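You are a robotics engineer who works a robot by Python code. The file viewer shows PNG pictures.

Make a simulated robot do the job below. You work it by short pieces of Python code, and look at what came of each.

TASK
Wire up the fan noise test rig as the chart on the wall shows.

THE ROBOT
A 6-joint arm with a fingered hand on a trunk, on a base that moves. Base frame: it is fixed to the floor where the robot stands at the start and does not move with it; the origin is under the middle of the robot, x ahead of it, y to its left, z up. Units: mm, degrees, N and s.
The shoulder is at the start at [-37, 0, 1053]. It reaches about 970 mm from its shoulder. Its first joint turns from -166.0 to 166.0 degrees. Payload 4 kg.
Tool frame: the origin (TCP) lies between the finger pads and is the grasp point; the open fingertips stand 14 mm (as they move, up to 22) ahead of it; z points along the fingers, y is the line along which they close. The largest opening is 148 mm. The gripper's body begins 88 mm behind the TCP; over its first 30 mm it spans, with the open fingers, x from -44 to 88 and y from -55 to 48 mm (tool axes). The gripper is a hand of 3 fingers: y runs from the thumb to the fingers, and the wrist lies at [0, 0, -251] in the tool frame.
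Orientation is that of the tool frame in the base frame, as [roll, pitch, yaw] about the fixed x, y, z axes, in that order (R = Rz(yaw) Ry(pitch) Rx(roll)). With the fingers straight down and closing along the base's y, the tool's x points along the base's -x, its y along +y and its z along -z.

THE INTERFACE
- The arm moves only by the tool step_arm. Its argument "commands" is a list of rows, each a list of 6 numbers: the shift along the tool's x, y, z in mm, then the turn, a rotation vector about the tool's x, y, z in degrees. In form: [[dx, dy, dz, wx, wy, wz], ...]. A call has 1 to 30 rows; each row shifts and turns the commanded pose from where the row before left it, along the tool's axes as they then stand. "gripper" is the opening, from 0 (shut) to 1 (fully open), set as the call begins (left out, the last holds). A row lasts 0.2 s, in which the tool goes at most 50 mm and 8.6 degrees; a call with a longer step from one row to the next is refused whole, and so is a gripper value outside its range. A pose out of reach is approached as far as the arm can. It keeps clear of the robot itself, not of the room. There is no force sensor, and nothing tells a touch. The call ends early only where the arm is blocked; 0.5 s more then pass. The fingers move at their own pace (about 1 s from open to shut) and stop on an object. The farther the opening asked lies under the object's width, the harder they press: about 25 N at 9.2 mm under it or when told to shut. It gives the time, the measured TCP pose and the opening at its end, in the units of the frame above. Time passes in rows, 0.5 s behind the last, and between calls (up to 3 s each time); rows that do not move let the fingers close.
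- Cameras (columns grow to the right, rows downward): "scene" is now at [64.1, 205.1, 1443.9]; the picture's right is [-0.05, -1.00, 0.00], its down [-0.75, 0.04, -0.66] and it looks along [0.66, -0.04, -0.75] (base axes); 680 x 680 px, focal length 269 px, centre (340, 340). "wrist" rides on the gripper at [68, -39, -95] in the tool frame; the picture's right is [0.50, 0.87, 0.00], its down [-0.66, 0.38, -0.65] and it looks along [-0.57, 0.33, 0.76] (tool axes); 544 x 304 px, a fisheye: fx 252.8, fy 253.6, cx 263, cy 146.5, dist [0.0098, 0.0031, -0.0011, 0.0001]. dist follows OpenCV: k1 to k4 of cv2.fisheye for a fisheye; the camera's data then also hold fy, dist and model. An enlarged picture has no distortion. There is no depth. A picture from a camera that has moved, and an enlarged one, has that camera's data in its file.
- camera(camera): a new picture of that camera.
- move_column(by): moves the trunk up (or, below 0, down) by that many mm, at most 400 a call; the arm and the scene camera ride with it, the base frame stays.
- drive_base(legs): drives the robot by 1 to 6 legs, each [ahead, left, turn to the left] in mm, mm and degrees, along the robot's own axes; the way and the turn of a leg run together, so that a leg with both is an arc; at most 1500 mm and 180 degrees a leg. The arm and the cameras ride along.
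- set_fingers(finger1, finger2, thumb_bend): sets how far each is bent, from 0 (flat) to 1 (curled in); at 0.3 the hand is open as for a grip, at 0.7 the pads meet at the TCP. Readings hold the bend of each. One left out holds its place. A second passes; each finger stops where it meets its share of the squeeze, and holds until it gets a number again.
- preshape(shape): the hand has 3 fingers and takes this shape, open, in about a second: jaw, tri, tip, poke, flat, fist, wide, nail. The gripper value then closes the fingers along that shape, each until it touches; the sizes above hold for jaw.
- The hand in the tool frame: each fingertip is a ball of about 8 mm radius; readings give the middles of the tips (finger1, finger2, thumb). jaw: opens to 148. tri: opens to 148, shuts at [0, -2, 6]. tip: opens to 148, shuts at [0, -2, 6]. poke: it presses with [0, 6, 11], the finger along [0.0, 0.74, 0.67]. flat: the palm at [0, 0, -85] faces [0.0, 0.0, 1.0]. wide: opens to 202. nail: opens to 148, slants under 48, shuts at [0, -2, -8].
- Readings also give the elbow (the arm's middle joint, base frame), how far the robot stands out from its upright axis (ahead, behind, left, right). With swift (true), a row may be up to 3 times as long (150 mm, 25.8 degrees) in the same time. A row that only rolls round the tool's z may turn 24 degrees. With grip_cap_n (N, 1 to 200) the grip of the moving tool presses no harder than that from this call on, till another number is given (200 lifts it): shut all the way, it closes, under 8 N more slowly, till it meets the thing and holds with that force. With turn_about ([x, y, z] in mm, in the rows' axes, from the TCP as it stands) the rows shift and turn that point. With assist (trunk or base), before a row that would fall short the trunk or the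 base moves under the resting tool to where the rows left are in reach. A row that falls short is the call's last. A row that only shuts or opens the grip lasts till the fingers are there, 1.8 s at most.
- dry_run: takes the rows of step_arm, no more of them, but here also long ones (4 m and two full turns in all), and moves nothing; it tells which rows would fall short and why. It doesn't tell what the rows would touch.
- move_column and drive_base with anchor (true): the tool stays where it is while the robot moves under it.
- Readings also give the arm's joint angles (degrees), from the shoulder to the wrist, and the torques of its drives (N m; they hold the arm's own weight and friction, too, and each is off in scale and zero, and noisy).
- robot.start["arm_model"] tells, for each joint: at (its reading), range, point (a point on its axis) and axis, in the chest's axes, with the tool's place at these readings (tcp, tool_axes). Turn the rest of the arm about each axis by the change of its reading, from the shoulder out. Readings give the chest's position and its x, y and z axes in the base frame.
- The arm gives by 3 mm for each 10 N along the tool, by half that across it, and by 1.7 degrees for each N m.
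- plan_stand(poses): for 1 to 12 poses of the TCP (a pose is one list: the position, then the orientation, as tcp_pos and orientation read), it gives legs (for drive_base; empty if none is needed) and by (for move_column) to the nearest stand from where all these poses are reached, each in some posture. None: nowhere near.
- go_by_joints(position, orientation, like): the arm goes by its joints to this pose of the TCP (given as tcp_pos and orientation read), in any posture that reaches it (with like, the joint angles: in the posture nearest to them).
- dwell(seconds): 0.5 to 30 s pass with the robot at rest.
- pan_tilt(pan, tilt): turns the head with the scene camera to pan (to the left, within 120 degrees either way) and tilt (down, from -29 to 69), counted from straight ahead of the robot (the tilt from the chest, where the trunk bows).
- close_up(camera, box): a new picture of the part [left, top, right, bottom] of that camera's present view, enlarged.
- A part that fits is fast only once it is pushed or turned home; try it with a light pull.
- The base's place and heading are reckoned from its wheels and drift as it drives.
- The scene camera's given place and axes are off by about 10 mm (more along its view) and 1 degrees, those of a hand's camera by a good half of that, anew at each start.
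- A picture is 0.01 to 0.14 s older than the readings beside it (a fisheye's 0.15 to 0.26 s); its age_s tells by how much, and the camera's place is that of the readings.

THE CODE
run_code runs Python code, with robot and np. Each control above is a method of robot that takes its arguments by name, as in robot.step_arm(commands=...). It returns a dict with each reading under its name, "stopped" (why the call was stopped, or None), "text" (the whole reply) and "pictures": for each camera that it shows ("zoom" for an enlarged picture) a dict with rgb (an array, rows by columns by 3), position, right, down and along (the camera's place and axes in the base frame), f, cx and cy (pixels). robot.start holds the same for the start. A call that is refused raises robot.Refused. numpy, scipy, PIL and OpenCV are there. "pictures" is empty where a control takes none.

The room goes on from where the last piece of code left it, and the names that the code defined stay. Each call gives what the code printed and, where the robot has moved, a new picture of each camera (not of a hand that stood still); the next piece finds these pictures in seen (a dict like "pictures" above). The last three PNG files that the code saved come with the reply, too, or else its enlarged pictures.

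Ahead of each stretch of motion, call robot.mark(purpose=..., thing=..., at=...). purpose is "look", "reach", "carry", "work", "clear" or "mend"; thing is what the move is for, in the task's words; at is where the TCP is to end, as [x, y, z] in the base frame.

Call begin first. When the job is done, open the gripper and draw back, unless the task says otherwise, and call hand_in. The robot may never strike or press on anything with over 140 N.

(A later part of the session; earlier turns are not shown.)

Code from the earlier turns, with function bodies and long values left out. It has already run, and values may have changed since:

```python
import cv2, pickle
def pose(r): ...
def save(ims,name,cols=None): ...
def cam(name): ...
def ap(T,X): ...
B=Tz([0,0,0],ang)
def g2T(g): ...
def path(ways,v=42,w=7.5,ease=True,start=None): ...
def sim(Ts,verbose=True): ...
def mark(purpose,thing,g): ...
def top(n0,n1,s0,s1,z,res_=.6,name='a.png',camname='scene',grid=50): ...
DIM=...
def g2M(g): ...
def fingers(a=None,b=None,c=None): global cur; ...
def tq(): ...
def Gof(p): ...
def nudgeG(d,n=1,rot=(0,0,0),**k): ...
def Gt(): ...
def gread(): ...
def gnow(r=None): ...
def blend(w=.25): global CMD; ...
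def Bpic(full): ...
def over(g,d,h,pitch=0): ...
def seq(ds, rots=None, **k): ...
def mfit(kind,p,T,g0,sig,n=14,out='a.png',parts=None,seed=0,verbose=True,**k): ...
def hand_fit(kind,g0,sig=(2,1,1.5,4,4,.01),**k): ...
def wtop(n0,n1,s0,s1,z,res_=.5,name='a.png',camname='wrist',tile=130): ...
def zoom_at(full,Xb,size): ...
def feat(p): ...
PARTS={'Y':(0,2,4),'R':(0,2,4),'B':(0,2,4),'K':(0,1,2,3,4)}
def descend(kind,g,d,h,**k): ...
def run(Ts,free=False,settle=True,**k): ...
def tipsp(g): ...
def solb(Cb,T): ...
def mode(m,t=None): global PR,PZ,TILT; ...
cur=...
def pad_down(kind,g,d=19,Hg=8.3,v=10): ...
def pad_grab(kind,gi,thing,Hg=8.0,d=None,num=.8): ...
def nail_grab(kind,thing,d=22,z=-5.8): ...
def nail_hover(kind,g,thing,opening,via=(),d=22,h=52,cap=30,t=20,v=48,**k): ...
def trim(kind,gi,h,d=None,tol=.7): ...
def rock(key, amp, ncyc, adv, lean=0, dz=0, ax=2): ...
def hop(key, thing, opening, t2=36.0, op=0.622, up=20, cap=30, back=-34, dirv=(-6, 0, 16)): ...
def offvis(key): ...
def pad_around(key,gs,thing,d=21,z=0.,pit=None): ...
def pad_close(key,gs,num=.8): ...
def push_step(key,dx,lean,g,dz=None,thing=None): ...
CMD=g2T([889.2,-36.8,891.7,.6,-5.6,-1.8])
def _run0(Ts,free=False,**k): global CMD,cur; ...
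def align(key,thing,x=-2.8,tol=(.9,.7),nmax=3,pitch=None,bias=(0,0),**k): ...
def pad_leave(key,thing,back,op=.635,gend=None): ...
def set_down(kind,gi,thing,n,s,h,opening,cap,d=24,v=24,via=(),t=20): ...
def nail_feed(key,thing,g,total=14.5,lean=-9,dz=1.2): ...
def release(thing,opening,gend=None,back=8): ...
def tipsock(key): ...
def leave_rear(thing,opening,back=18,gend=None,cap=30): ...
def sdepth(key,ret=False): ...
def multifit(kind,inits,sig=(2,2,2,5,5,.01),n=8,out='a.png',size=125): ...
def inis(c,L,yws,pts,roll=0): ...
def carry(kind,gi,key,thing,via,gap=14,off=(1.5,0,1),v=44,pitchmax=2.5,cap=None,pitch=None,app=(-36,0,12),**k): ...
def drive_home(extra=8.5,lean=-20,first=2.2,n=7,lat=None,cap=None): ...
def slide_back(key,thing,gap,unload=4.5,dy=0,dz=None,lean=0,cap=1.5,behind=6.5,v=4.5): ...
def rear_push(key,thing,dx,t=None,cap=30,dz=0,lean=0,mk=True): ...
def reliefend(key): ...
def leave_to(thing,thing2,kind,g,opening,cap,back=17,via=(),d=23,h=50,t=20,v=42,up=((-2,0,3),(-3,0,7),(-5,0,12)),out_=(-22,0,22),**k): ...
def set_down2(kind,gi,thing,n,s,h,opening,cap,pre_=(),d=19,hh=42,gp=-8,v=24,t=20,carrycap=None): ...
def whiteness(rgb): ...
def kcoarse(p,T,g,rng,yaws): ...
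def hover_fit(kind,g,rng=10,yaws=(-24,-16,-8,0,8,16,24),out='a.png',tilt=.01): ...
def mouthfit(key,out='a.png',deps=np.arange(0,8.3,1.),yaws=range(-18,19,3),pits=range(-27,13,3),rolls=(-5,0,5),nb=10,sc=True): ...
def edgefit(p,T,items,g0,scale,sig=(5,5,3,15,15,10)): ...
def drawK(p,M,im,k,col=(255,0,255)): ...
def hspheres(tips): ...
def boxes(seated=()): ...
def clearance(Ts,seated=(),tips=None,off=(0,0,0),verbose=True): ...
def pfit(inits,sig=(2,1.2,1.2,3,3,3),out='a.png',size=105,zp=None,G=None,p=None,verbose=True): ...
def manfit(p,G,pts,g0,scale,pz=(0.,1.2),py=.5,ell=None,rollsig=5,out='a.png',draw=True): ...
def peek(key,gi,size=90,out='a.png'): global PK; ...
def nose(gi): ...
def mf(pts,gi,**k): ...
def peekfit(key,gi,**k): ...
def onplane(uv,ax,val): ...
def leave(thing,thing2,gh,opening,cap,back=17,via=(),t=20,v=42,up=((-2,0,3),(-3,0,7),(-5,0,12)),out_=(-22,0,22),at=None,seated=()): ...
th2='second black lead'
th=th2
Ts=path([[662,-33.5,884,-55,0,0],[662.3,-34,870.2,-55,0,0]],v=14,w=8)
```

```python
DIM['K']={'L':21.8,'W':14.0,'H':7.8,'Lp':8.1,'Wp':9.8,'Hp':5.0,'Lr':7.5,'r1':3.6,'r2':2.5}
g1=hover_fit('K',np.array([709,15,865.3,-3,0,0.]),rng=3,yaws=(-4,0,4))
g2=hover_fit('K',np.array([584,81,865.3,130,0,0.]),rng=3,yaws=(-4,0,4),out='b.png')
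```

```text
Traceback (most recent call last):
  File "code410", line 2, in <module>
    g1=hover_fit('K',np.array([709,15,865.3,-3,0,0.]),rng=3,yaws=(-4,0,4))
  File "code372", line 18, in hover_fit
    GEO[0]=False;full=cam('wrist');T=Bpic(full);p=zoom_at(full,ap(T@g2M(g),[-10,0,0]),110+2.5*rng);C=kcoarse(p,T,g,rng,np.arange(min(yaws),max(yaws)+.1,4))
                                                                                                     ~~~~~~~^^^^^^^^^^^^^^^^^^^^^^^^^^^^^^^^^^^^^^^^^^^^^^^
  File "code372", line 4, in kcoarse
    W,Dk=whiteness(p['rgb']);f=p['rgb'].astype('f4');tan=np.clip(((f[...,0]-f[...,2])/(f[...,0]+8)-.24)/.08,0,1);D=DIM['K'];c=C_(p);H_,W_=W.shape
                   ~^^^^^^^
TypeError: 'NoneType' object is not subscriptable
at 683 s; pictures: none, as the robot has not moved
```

```python
for g0 in([584,81,865.3,130,0,0.],[706,1,865.3,-3,0,0.]):
    try:
        full=cam('wrist');T=Bpic(full);p=zoom_at(full,ap(T@g2M(g0),[-10,0,0]),80)
        if p is None:print('out');continue
        C=kcoarse(p,T,np.array(g0),5,(-4,0,4));g1=mfit('K',p,T,C[0],(1.5,1.5,1.5,3,2,2),n=8,parts=PARTS['K'],out='a.png' if g0[0]<600 else 'b.png');print(g1[2]-3.9)
    except Exception as e:print(e)
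```

```text
K g [584.79  79.6  866.27 132.11   1.77   1.58] score 8.06 sd [0.23 0.05 0.29 0.25 0.48 0.7 ]
862.3742150272953
K g [703.75   2.73 865.73  -2.27   0.54  -3.02] score 8.68 sd [0.07 0.11 0.16 0.22 0.37 0.46]
861.8304596243419
at 683 s; pictures: a.png, b.png
```

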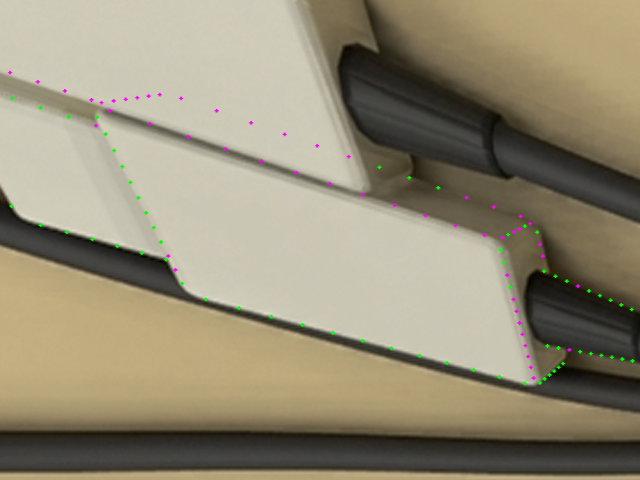

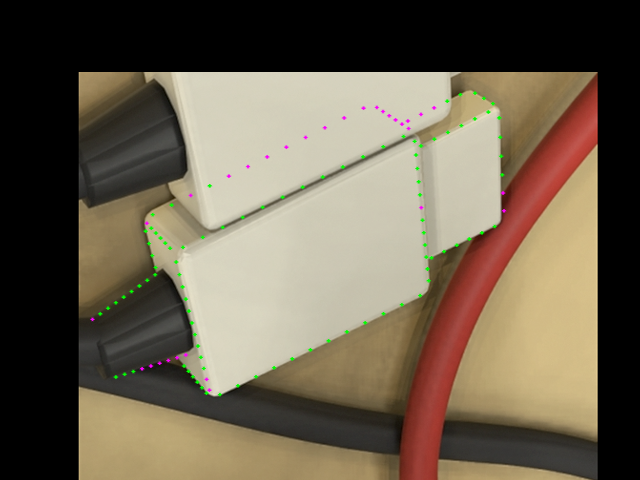

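```python
mark('mend',th,[662.3,-34,871.7,-55,0,0])
run(path([[661,-37,900,-54,0,0]],v=14,w=8),gripper=.135,grip_cap_n=30,settle=False);fingers(None,1.0,None)
run(path([[662,-34,884,-55,0,0],[662.3,-34,871.7,-55,0,0]],v=12,w=8),settle=False);tq();fingers(.97,None,.97);tq()
```

```text
t 684.1 G [661. -37. 900. -54.   0.   0.] read-cmd [-0.3 -0.6 -0.1  0.3 -0.1 -0.1] q [-37   9 111 -34  55 111] tips [[14.9, 8.8, -8.4], [-14.7, 9.3, -7.6], [0.7, -16.5, -7.6]] [0.7, 0.7, 0.58]
t 685.2 G [661. -37. 900. -54.   0.   0.] read-cmd [-0.3 -0.7  0.1  0.3 -0.1 -0.1] q [-37   9 111 -34  55 111] tips [[14.9, 8.8, -8.4], [-15.9, 8.5, -8.2], [-0.1, 26.1, -36.7]] [0.7, 0.7, 0.99]
tips in G [[3.2, 14.9, -0.5], [3.0, -15.9, -0.8], [9.8, -0.1, 32.0]]
t 686.5 G [662.3 -34.  871.7 -55.    0.   -0. ] read-cmd [ 1.1 -0.8 -0.8  0.1 -0.   0. ] q [-37  12 112 -35  52 114] tips [[14.9, 8.8, -8.4], [-15.9, 8.5, -8.2], [-0.2, 27.2, -41.0]] [0.7, 0.7, 1.0]
tq [ -1.65 -15.14  -5.81  -0.28   0.05   0.07]
t 687.8 G [662.3 -34.  871.7 -55.    0.   -0. ] read-cmd [ 1.1 -1.  -0.6  0.1 -0.   0. ] q [-37  12 112 -35  52 114] tips [[7.0, -2.5, -16.8], [-6.6, -2.4, -17.1], [0.2, 28.2, -38.7]] [0.79, 0.79, 1.0]
tips in G [[-10.3, 7.0, 3.5], [-10.3, -6.6, 3.8], [11.0, 0.2, 34.6]]
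tq [ -1.53 -14.78  -6.01  -0.21   0.13   0.06]
at 688 s; pictures: scene, wrist
```

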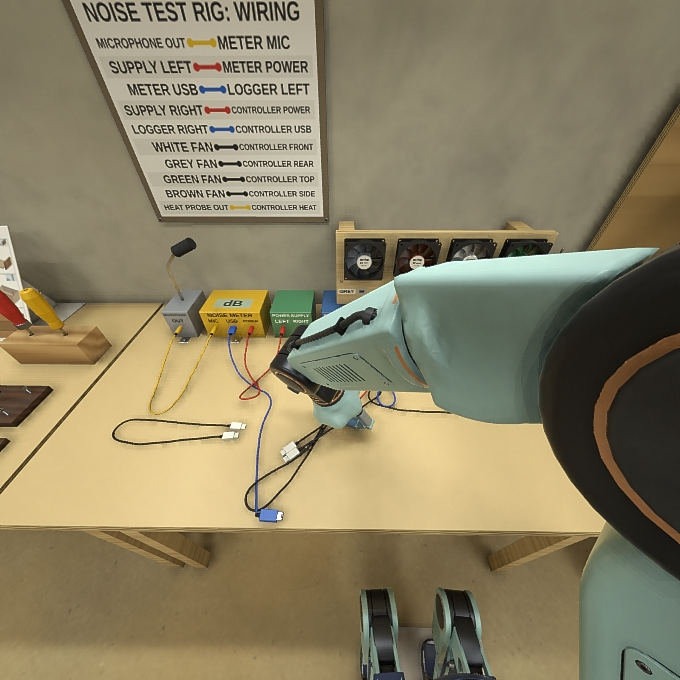

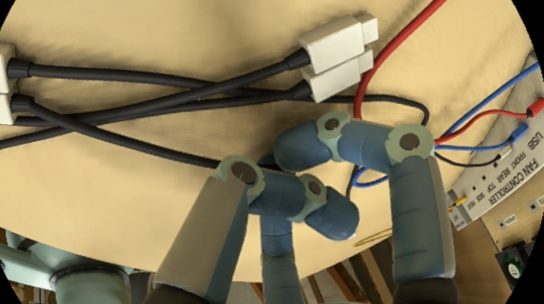

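```python
full=cam('wrist');p=zoom_at(full,ap(Gof(full),[-12,0,0]),130);save((255*(cv2.resize(p['rgb'],(800,800))/255.)**.65).astype('u1'),'a.png')
q=zoom_at(cam('scene'),ap(pose(cur)@Gt(),[-20,0,-4]),60);save(q['rgb'],'b.png')
```

```text
at 688 s; pictures: a.png, b.png
```

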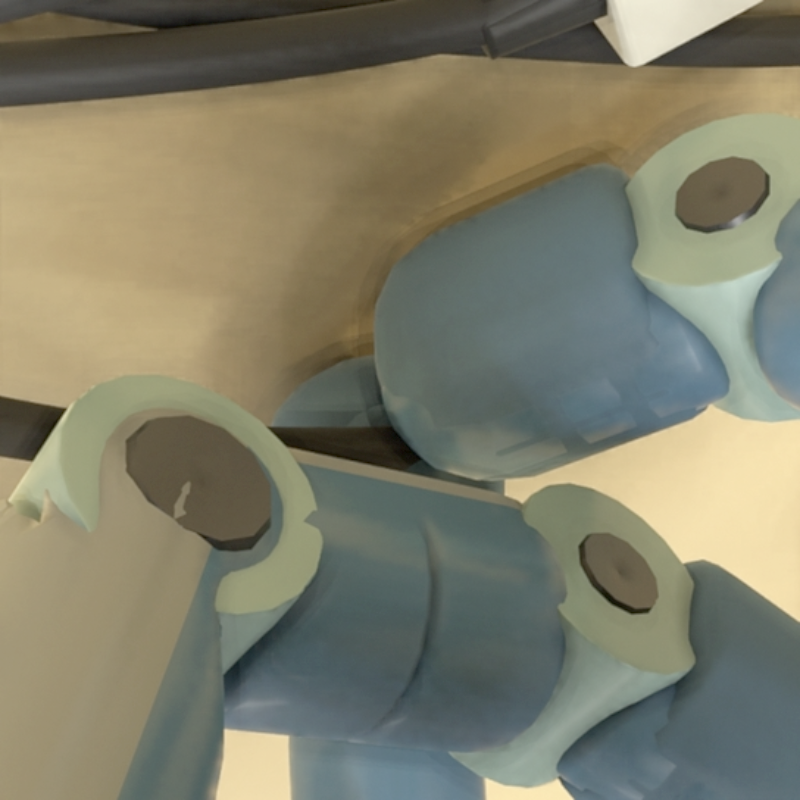

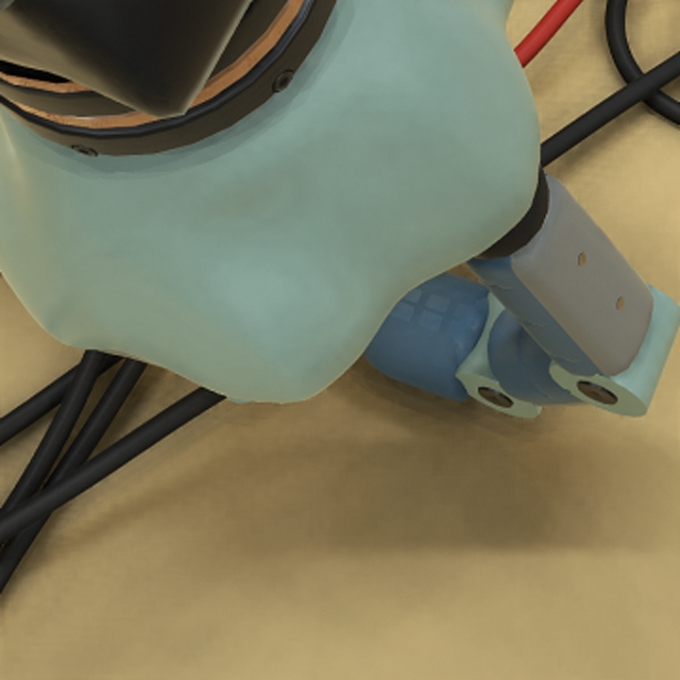

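```python
ws=[[663,-36,890,-55,0,0],[668,-52,935,-48,0,0],[635,-110,950,-5,0,0],[622,-190,935,42,0,0],[640,-240,895,64,0,0],[642,-243,870,65,0,0]]
Ts=path(ws,v=26,w=7)
if sim(Ts)[0]:mark('carry',th,ws[-1]);run(Ts,free=True);top(460,900,-440,160,866,res_=.5,name='a.png')
```

```text
sim ok True n 21 end [  18.    2.  125.   35.   44. -109.    0.] min [ -37.  -16.  110.  -35.   33. -109.    0.] max [ 18.  12. 132.  35.  57. 114.   0.] min|J6| 33.0 maxstep [ 5.  4.  3.  9.  3. 18.]
t 692.9 G [ 642.7 -243.2  869.6   65.    -0.1    0. ] read-cmd [ 2.2 -0.5 -1.2 -0.  -0.1  0.1] q [  18    3  125   35   44 -109] tips [[6.1, -2.3, -18.2], [-6.5, -2.6, -17.4], [0.1, 28.8, -39.1]] [0.79, 0.79, 1.0]
px->n=900-0.5*y, s=160-0.5*x
at 694 s; pictures: scene, wrist, a.png
```

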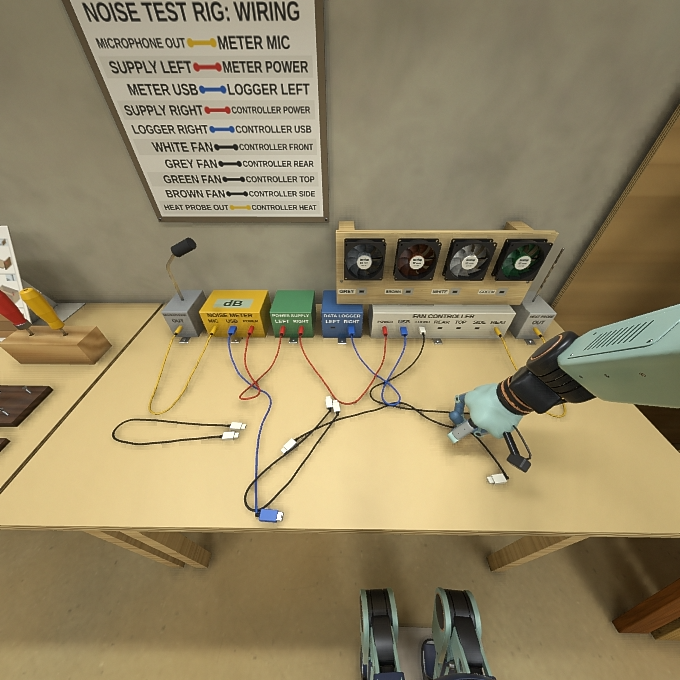

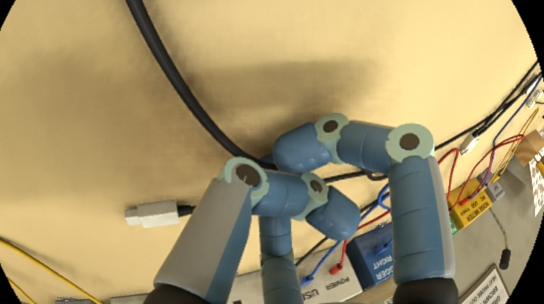

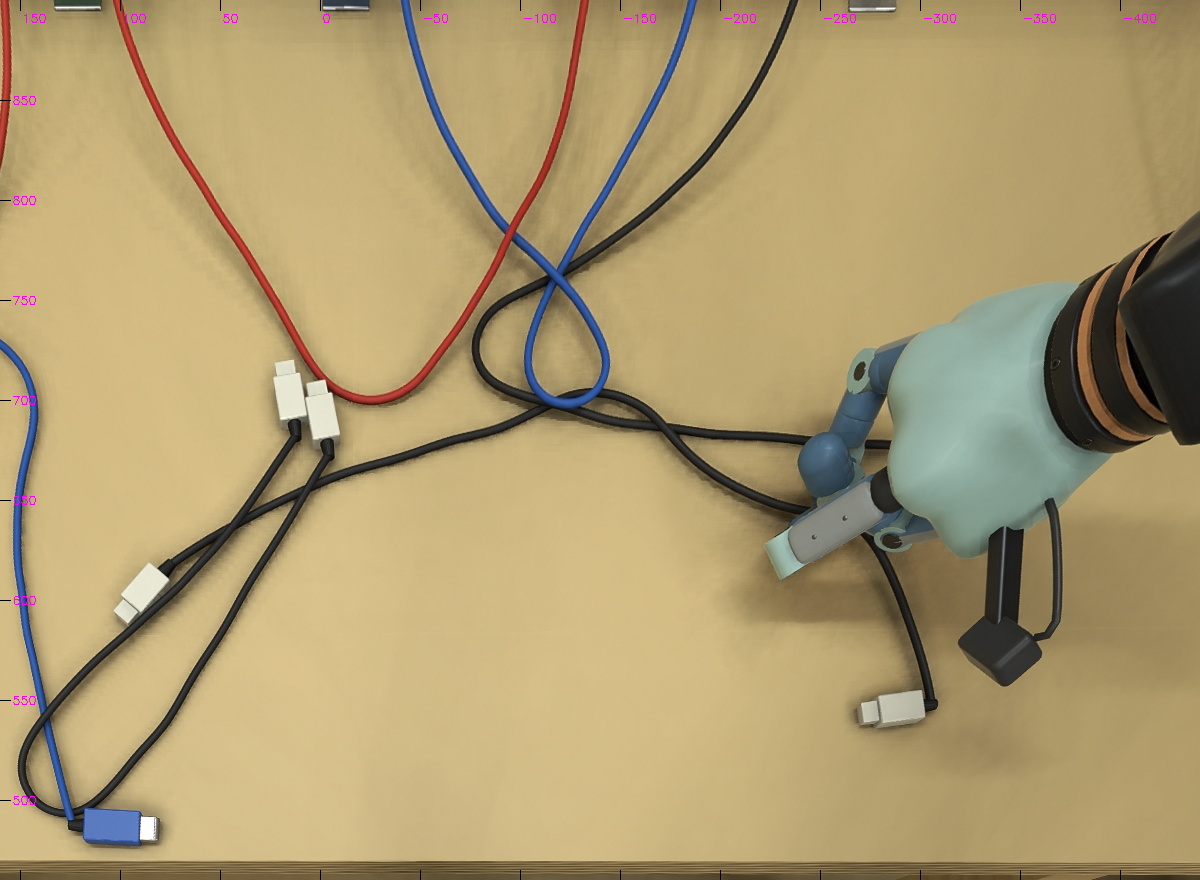

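```python
ws=[[624,-246,871,80,0,0],[614,-215,871,90,0,0],[616,-172,870.5,88,0,0]]
Ts=path(ws,v=20,w=7)
if sim(Ts)[0]:mark('carry',th,ws[-1]);run(Ts,free=True);top(460,800,-400,160,866,res_=.5,name='a.png')
```

```text
sim ok True n 8 end [   7.    1.  126.   30.   47. -117.    0.] min [   7.    1.  124.   29.   44. -125.    0.] max [  19.    3.  126.   35.   51. -109.    0.] min|J6| 44.0 maxstep [3. 1. 1. 1. 2. 5.]
t 696.7 G [ 615.9 -172.1  870.3   88.    -0.    -0. ] read-cmd [-0.3 -0.3 -0.6 -0.1 -0.1  0. ] q [   8    2  126   30   47 -118] tips [[6.1, -2.3, -18.2], [-6.5, -2.6, -17.4], [-0.5, 28.6, -40.4]] [0.79, 0.79, 1.0]
px->n=800-0.5*y, s=160-0.5*x
at 697 s; pictures: scene, wrist, a.png
```

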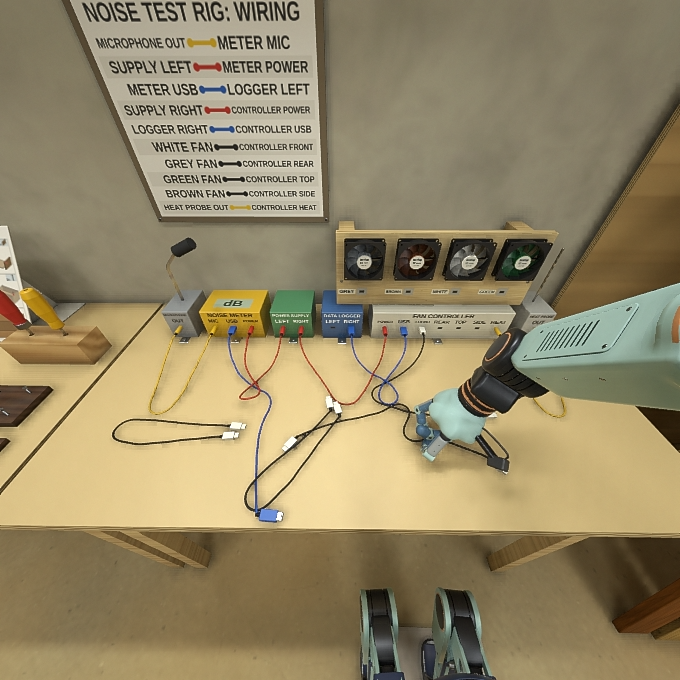

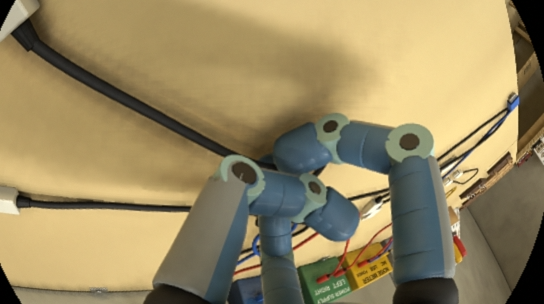

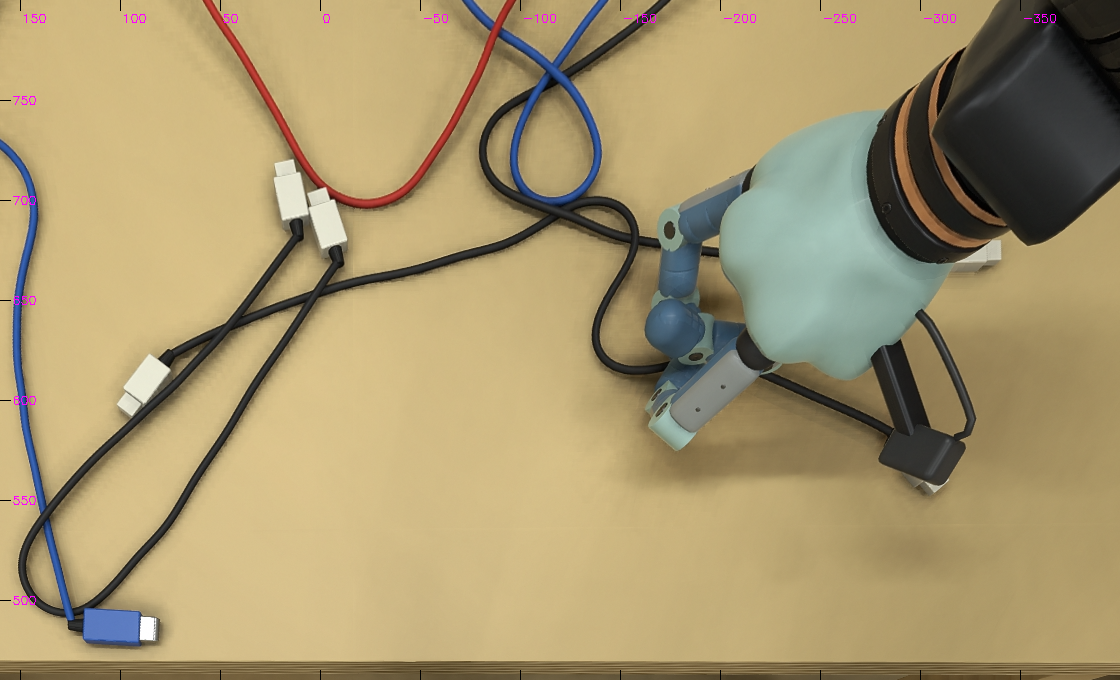

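```python
g=gnow();gp=np.array([562,-304,865.3,-138,0,0.]);th2='white plug of the second black lead (controller rear)'
T1=g2T(g+[0,0,1.5,0,0,0]);T2=g2T(g+[0,0,20,-3,0,0]);gh=over(gp,24,50)
Ts=[CMD,T1,T2]+path([[605,-225,925,-20,0,0],gh],start=g+[0,0,20,-3,0,0],v=30,w=8.3,ease=False)[1:]
if sim(Ts)[0]:
    mark('reach',th2,over(gp,28,5));run(Ts,gripper=.135,grip_cap_n=30,free=True,settle=False);fingers(None,1.0,None);blend(.3);th=th2
    gK=hover_fit('K',gp,rng=18,tilt=2);wtop(510,650,-360,-220,867,res_=.25,name='b.png')
```

```text
sim ok True n 29 end [  2.   1. 118. -15.  65. 144.   0.] min [ -10.  -18.  118.  -30.   28. -117.    0.] max [  9.   1. 138.  32.  65. 144.   0.] min|J6| 28.0 maxstep [ 2.  3.  2.  8.  3. 17.]
t 703.0 G [ 579.8 -288.   915.4 -138.     0.1    0. ] read-cmd [-0.2 -0.1  0.2 -0.   0.3 -0. ] q [  2   0 118 -15  65 143] tips [[14.6, 9.6, -7.8], [-15.9, 9.5, -7.5], [0.2, -17.3, -8.4]] [0.7, 0.7, 0.58]
t 704.1 G [ 579.8 -288.   915.4 -138.     0.1    0. ] read-cmd [-0.2  0.1  0.2  0.3  0.2 -0. ] q [  2   0 118 -15  65 143] tips [[14.6, 9.6, -7.8], [-15.9, 9.5, -7.5], [-0.3, 25.2, -37.6]] [0.7, 0.7, 0.99]
tips in G [[4.1, 14.6, -0.8], [4.1, -15.9, -1.2], [8.6, -0.3, 32.5]]
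K [ 557.3 -312.4  868.  -165.5   -2.3    2.4] score 3.5 table by vision 864.1
px->n=650-0.25*y, s=-220-0.25*x
at 704 s; pictures: scene, wrist, a.png, b.png
```

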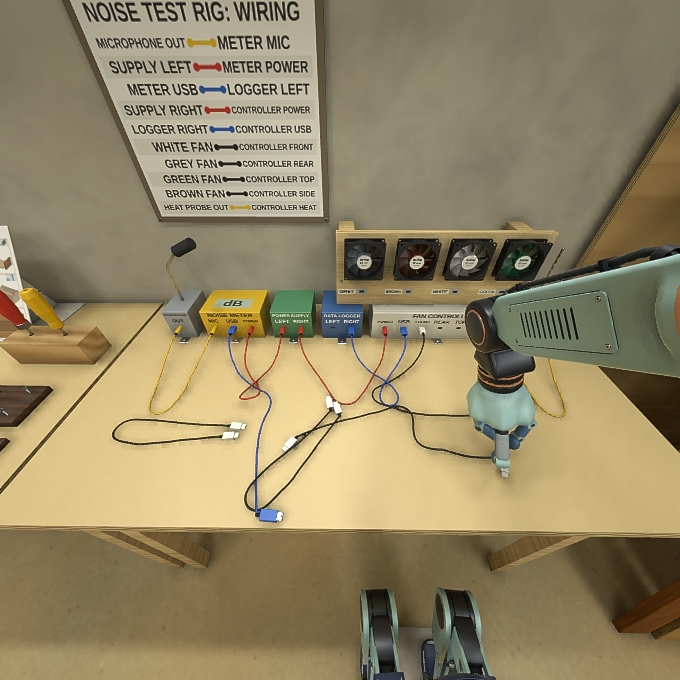

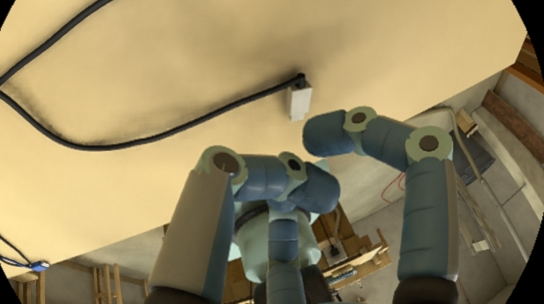

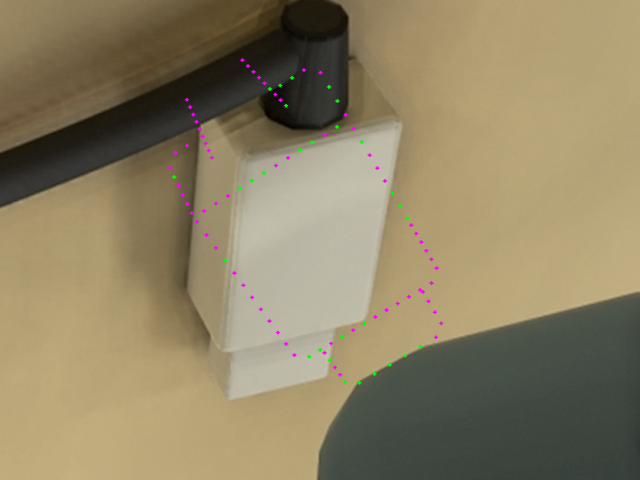

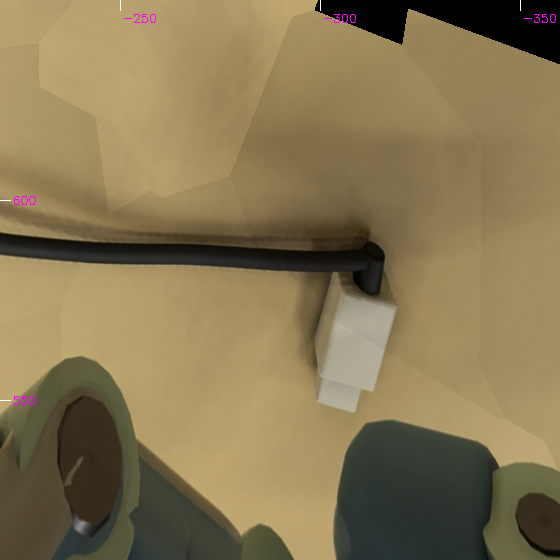

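```python
def tipG(n,s,z,yaw,side=1):
    o=g2M([0,0,0,yaw,0,0])[:3,:3]@[3.8,15.2*side,0];return np.array([n-o[0],s-o[1],z,yaw,0,0])
ws=[tipG(560,-281,886,-115),tipG(559,-283,871.2,-110)];Ts=path(ws,v=16,w=8)
ws2=[tipG(556,-303,871,-105),tipG(559,-328,871,-100),tipG(568,-345,871,-96),tipG(571,-350,871,-95)];Ts+=path(ws2,start=ws[-1],v=12,w=8)[1:]
gp=np.array([583,-350,865.3,-94,0,0]);Ts+=path([ws2[-1]+[-2,2,12,0,0,0],over(gp,24,46)],start=ws2[-1],v=18,w=8)[1:]
if sim(Ts)[0]:
    mark('mend',th,ws2[-1]);run(Ts,free=True);wtop(510,650,-390,-250,867,res_=.25,name='b.png');gK=hover_fit('K',gp,rng=14,tilt=2)
```

```text
sim ok True n 19 end [  4.  -6. 128. -25.  50. 107.   0.] min [ -5.  -8. 118. -29.  41. 107.   0.] max [  8.   0. 136. -15.  65. 143.   0.] min|J6| 41.0 maxstep [2. 2. 3. 2. 4. 4.]
t 708.8 G [ 584.9 -326.1  911.   -94.    -0.    -0. ] read-cmd [ 0.8 -0.2 -0.8 -0.  -0.1 -0.1] q [  4  -6 127 -26  50 107] tips [[14.6, 9.6, -7.8], [-14.6, 9.3, -7.4], [-0.1, 28.4, -38.6]] [0.7, 0.7, 1.0]
px->n=650-0.25*y, s=-250-0.25*x
K [ 585.  -364.5  865.3 -119.9    4.4   -0.3] score 5.1 table by vision 861.4
at 709 s; pictures: scene, wrist, b.png, a.png
```

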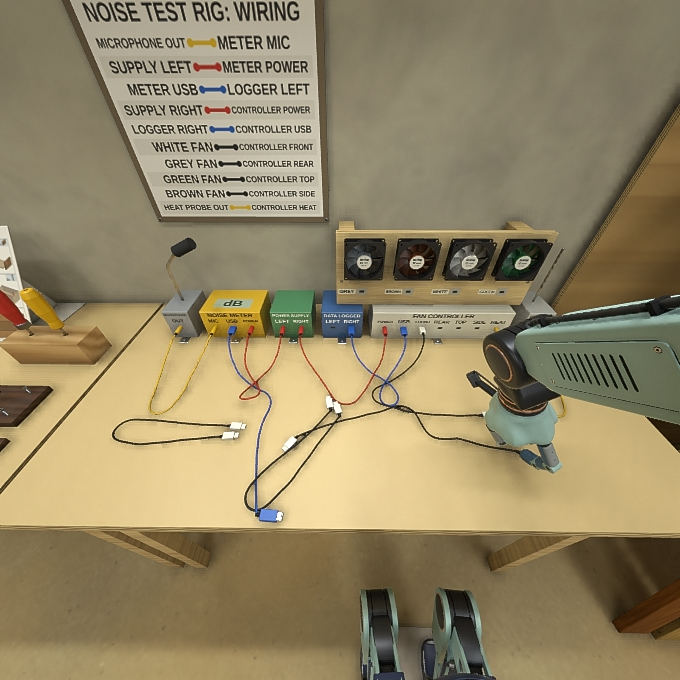

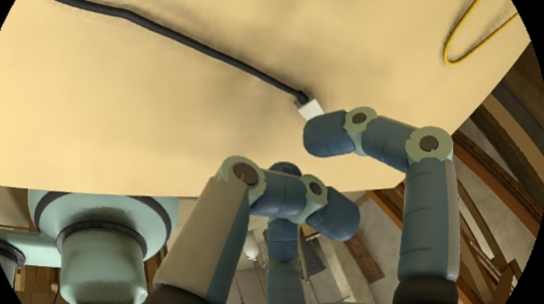

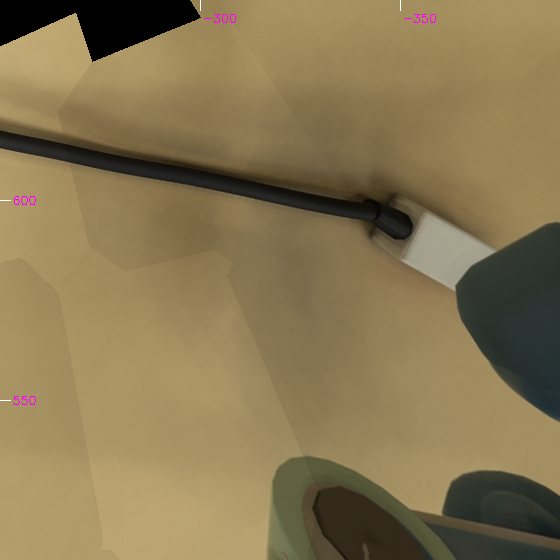

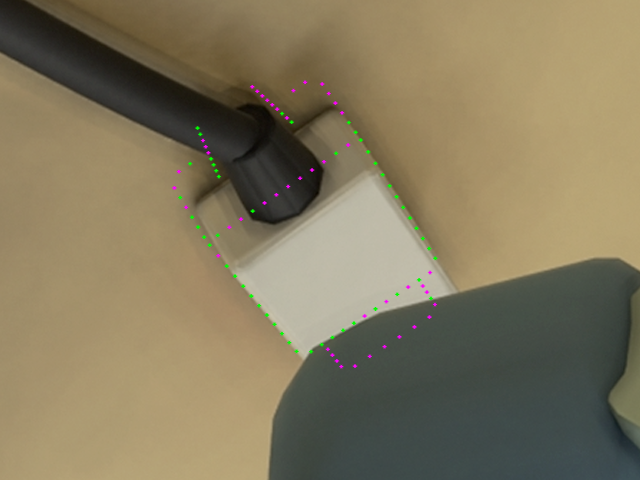

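```python
DK_old=dict(DIM['K']);DK_new={'L':22.05,'W':14.2,'H':7.9,'Lp':8.2,'Wp':9.95,'Hp':5.05,'Lr':7.6,'r1':3.65,'r2':2.53};DIM['K']=dict(DK_new)
gK=hover_fit('K',np.array([583,-368.5,865.3,-120,0,0.]),rng=3,yaws=(-4,0,4),out='b.png')
if abs(gK[3]+120)<6 and abs(gK[2]-865.5)<2.5:
    gK[2]=865.4;mark('reach',th,over(gK,28,5));gi=descend('K',gK,28,5.6);print(tipsp(gi))
```

```text
K [ 581.4 -370.8  864.5 -119.8    0.     0. ] score 5.6 table by vision 860.5
t 710.9 G [ 595.3 -346.5  871.  -119.8   -0.     0. ] read-cmd [ 0.2  0.5  0.5  0.4 -0.4 -0.1] q [  8   5 121 -22  52 126] tips [[14.6, 9.6, -7.8], [-14.6, 9.3, -7.4], [-0.1, 28.4, -38.6]] [0.7, 0.7, 1.0]
tq [  0.38 -12.9   -5.49  -0.2    0.23   0.02]
K g [26.55  0.38 -4.85 -0.15  0.    0.  ] score 4.5 sd [0.31 0.24 0.22 0.21 0.02 0.02]
[[-22.4, 14.2, 4.0], [-22.5, -15.0, 3.5]]
at 711 s; pictures: scene, wrist, b.png, a.png
```

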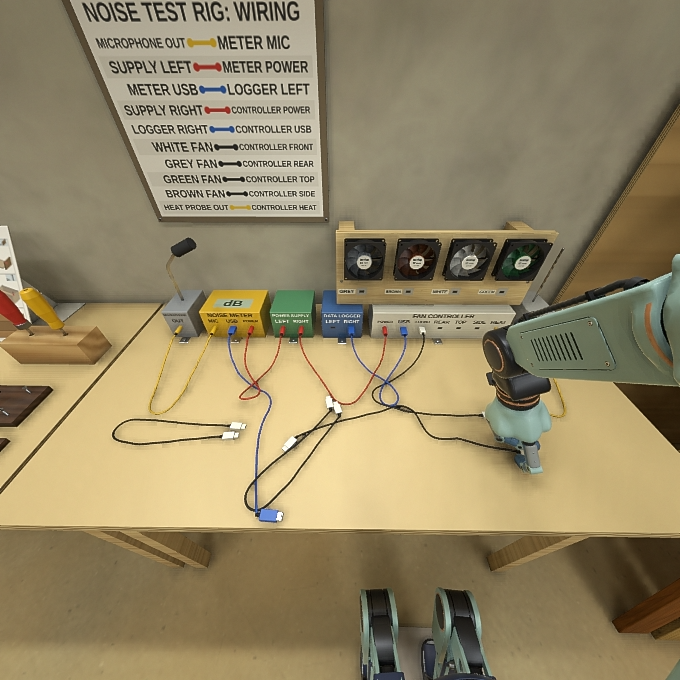

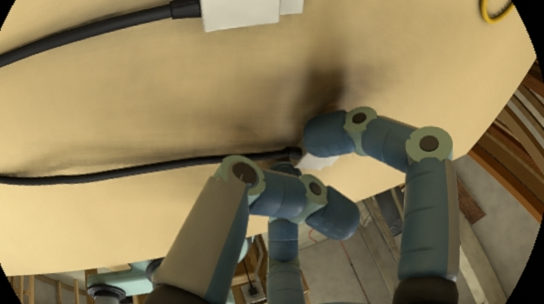

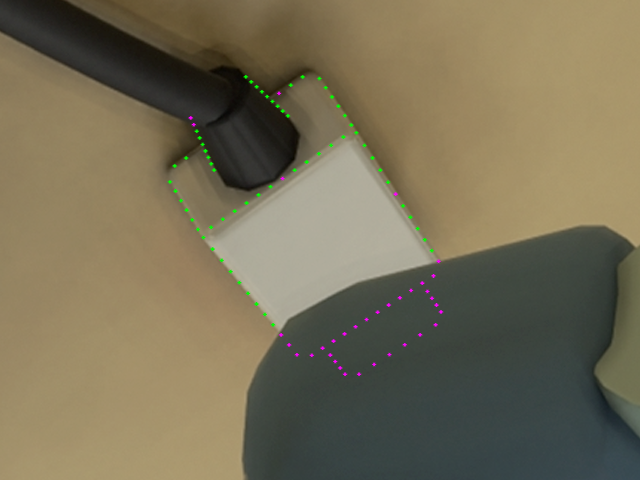

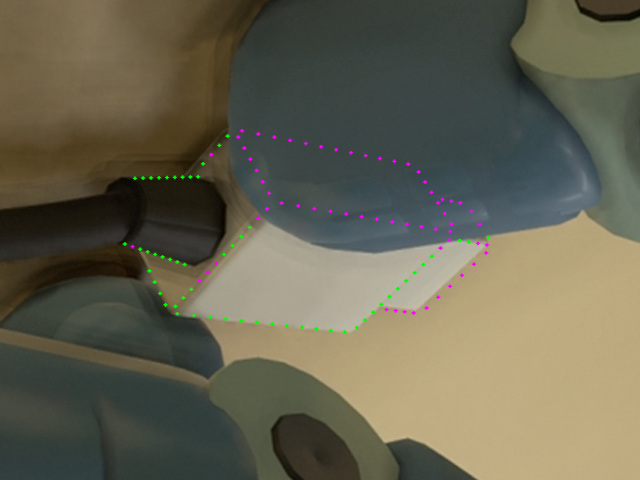

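```python
import inspect
o=top(460,960,-560,300,865,res_=.8,name='b.png')
full=cam('wrist');G=Gof(full);p=zoom_at(full,ap(G@g2M(gi),[-15,0,0]),130);save(p,'a.png');print(gnow(),gread(),gi,cur['joint_angles'] if 'joint_angles' in cur else list(cur.keys()))
save(cam('scene'),'c.png')
```

```text
px->n=960-0.8*y, s=300-0.8*x
[ 595.3  -346.48  871.   -119.82   -0.      0.  ] [ 595.5  -345.96  871.46 -119.45   -0.4    -0.1 ] [26.55  0.38 -4.85 -0.15  0.    0.  ] ['stopped', 'text', 'time', 'tcp_pos', 'orientation', 'width', 'shape', 'bend', 'fingertips', 'joint angles', 'joint torques', 'elbow', "joints allow a turn about the tool's z of", 'trunk travel left (down, up)', 'robot x, y, heading', 'stands out', 'chest position', 'chest axes', 'head pan, tilt', 'pictures']
at 711 s; pictures: b.png, a.png, c.png
```

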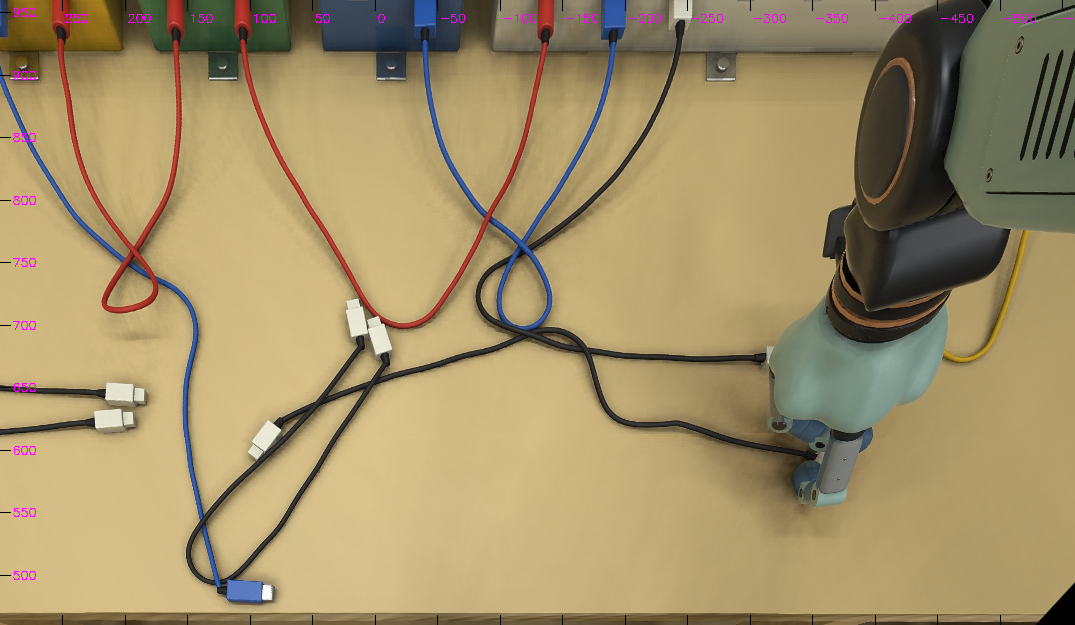

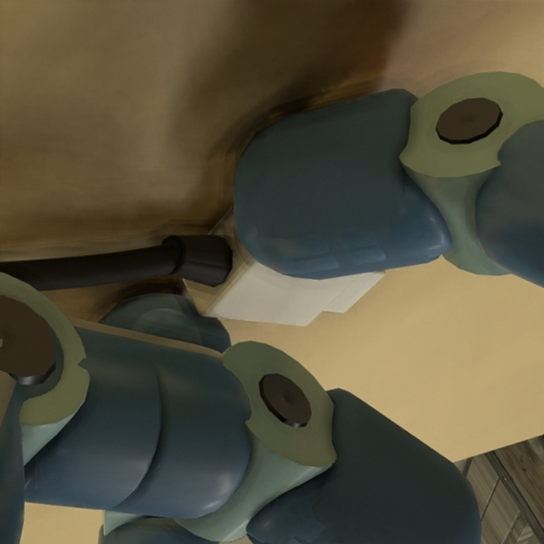

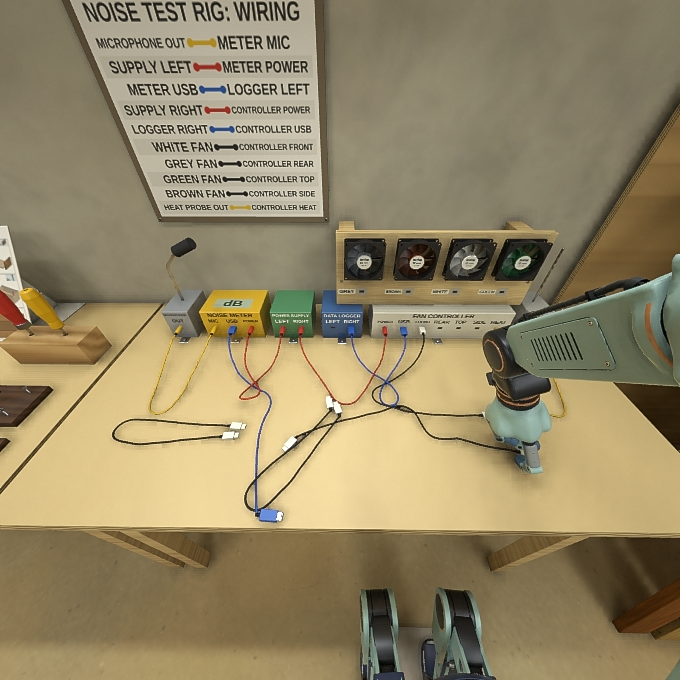

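```python
mark('reach',th,gnow());nudgeG([-2.2,0.2,0]);tq()
g1=hand_fit('K',gi+[2.2,-.2,0,0,0,0],sig=(1.5,1,1,1.5,.01,.01),n=6,parts=PARTS['K']);print(tipsp(g1),gread())
```

```text
t 712.0 G [ 596.6 -344.7  871.  -119.8   -0.     0. ] read-cmd [-0.3 -0.9 -0.6  0.4 -0.4 -0.1] q [  8   5 121 -22  52 126] tips [[14.6, 9.6, -7.8], [-14.6, 9.3, -7.4], [-0.2, 27.4, -38.4]] [0.7, 0.7, 1.0]
tq [  0.3  -12.87  -5.63  -0.2    0.2    0.04]
K g [28.52  0.83 -4.73  0.08  0.    0.  ] score 4.41 sd [0.35 0.25 0.22 0.21 0.02 0.02]
[[-24.4, 13.8, 3.9], [-24.6, -15.4, 3.4]] [ 596.27 -345.59  870.36 -119.45   -0.4    -0.1 ]
at 712 s; pictures: scene, wrist, a.png
```

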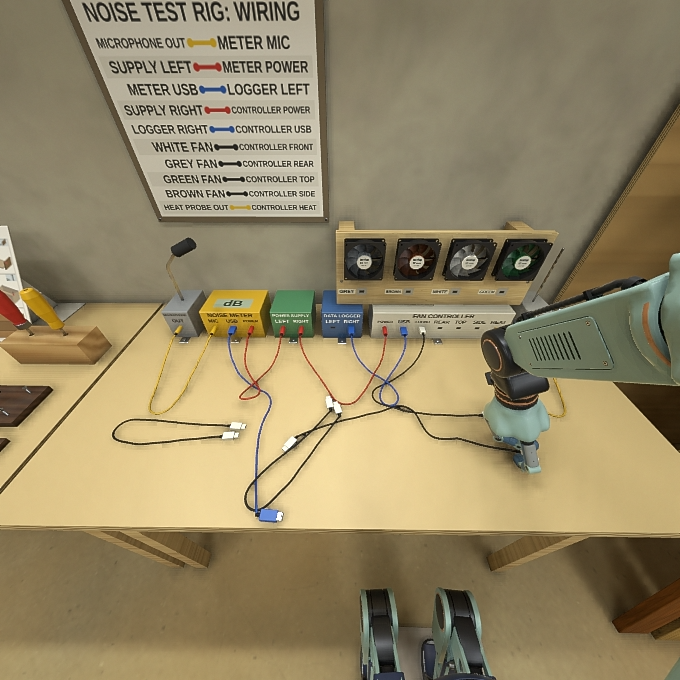

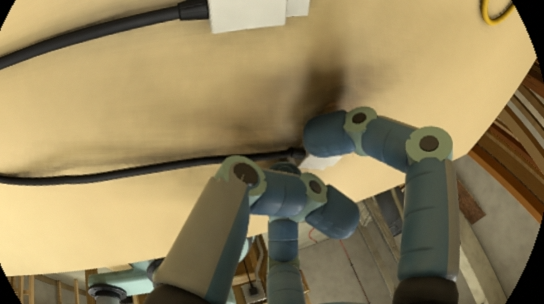

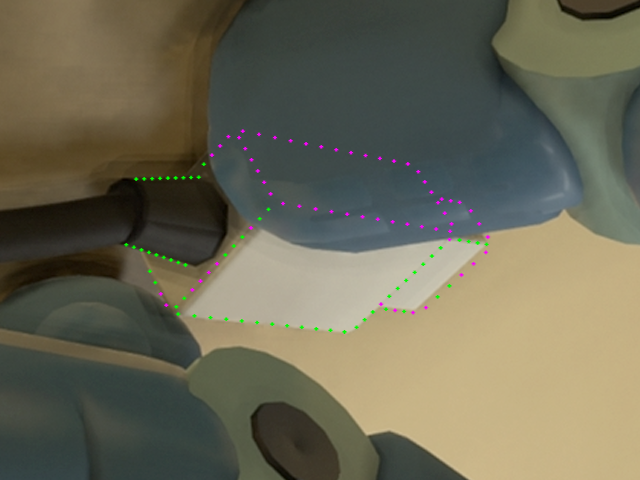

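```python
gi=g1.copy();fingers(.97,None,.97);tq()
full=cam('wrist');G=Gof(full);p=zoom_at(full,ap(G@g2M(gi),[-12,0,0]),115);save(p,'a.png')
```

```text
t 713.1 G [ 596.6 -344.7  871.  -119.8   -0.     0. ] read-cmd [ 0.1 -1.1 -0.7  0.4 -0.4 -0.1] q [  8   5 121 -22  52 126] tips [[5.5, 3.1, -10.3], [-5.6, -1.0, -14.5], [-0.2, 28.0, -39.4]] [0.75, 0.78, 1.0]
tips in G [[-2.8, 5.5, -0.7], [-8.1, -5.6, 1.8], [10.6, -0.2, 35.2]]
tq [  0.47 -12.34  -5.41  -0.07   0.18   0.04]
at 713 s; pictures: scene, wrist, a.png
```

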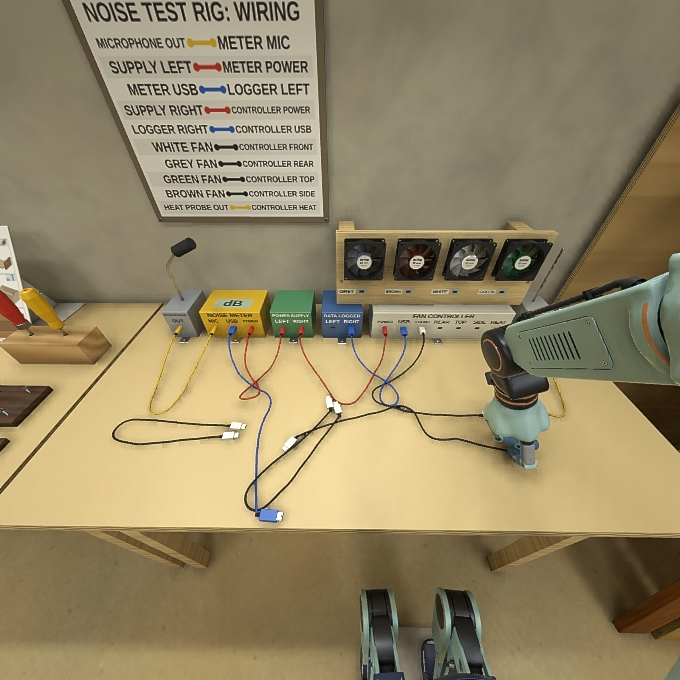

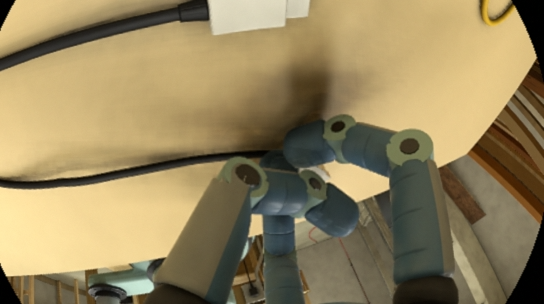

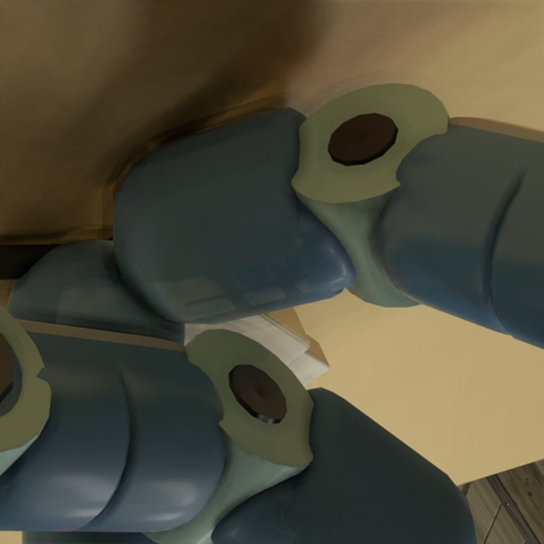

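```python
full=cam('wrist');G=Gof(full);p=zoom_at(full,ap(G,[8,-3,-3]),91)
fs=cam('scene');q=zoom_at(fs,ap(B,[592,-352,868]),50)
save([cv2.resize((255*(p['rgb']/255.)**.7).astype('u1'),(680,680)),(255*(q['rgb']/255.)**.7).astype('u1')],'a.png')
print(cur['text'])
```

```text
time: 713.1
tcp_pos: [678.4, -128.7, 858.9]
orientation: [159.6, 0.1, -10.1]
width: 24.3
shape: fingers
bend: [0.75, 0.78, 1.0]
fingertips: [[5.5, 3.1, -10.3], [-5.6, -1.0, -14.5], [-0.2, 28.0, -39.4]]
joint angles: [8.0, 5.0, 0.0, 120.6, -22.0, 52.4, 126.2]
joint torques: [0.47, -12.34, 0.29, -5.41, -0.07, 0.18, 0.04]
elbow: [433.9, -85.8, 1322.1]
trunk travel left (down, up): [-125.0, 192.0]
robot x, y, heading: [329.1, -111.6, 19.0]
stands out: [451.0, 317.0, 335.0, 260.0]
chest position: [269.2, -134.4, 981.4]
chest axes: [[0.9251, 0.3192, -0.2056], [-0.3262, 0.9453, 0.0], [0.1943, 0.067, 0.9786]]
head pan, tilt: [0.0, 42.0]
at 713 s; pictures: a.png
```

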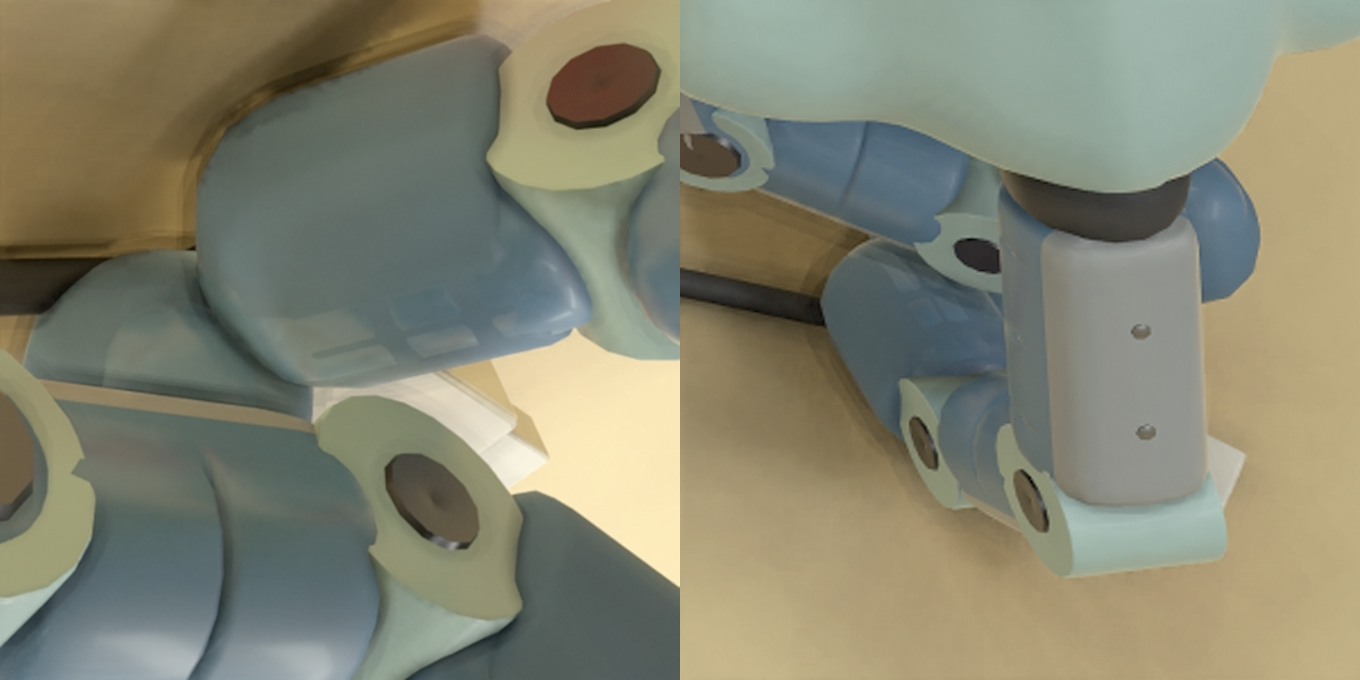

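```python
ini=[]
for c in([6,0,-4],[6,-3,-4],[8,-2,-2]):
    for rl in(0,-20,20):
        ini+=inis(c,22,(-45,-30,-15),(0,-15),rl)
g1=multifit('K',ini,sig=(3,3,2,8,8,10),n=3,size=100)
```

```text
4.55 [ 28.4 -12.2   1.4 -34.2  -4.6  14.8] [[-35.8, -2.6, 1.5], [-33.7, -13.7, 6.9]]
4.48 [ 23.7 -15.7   0.4 -50.7  20.1   8.2] [[-30.8, -8.8, -11.3], [-26.8, -19.2, -5.6]]
4.43 [ 30.9 -14.4   0.1 -36.7  -5.5  17.3] [[-38.8, -3.2, 4.1], [-36.2, -14.0, 9.9]]
4.39 [ 29.  -12.9   0.5 -35.4  -3.7  16.2] [[-36.6, -3.0, 2.0], [-34.4, -13.9, 7.7]]
at 713 s; pictures: a.png
```

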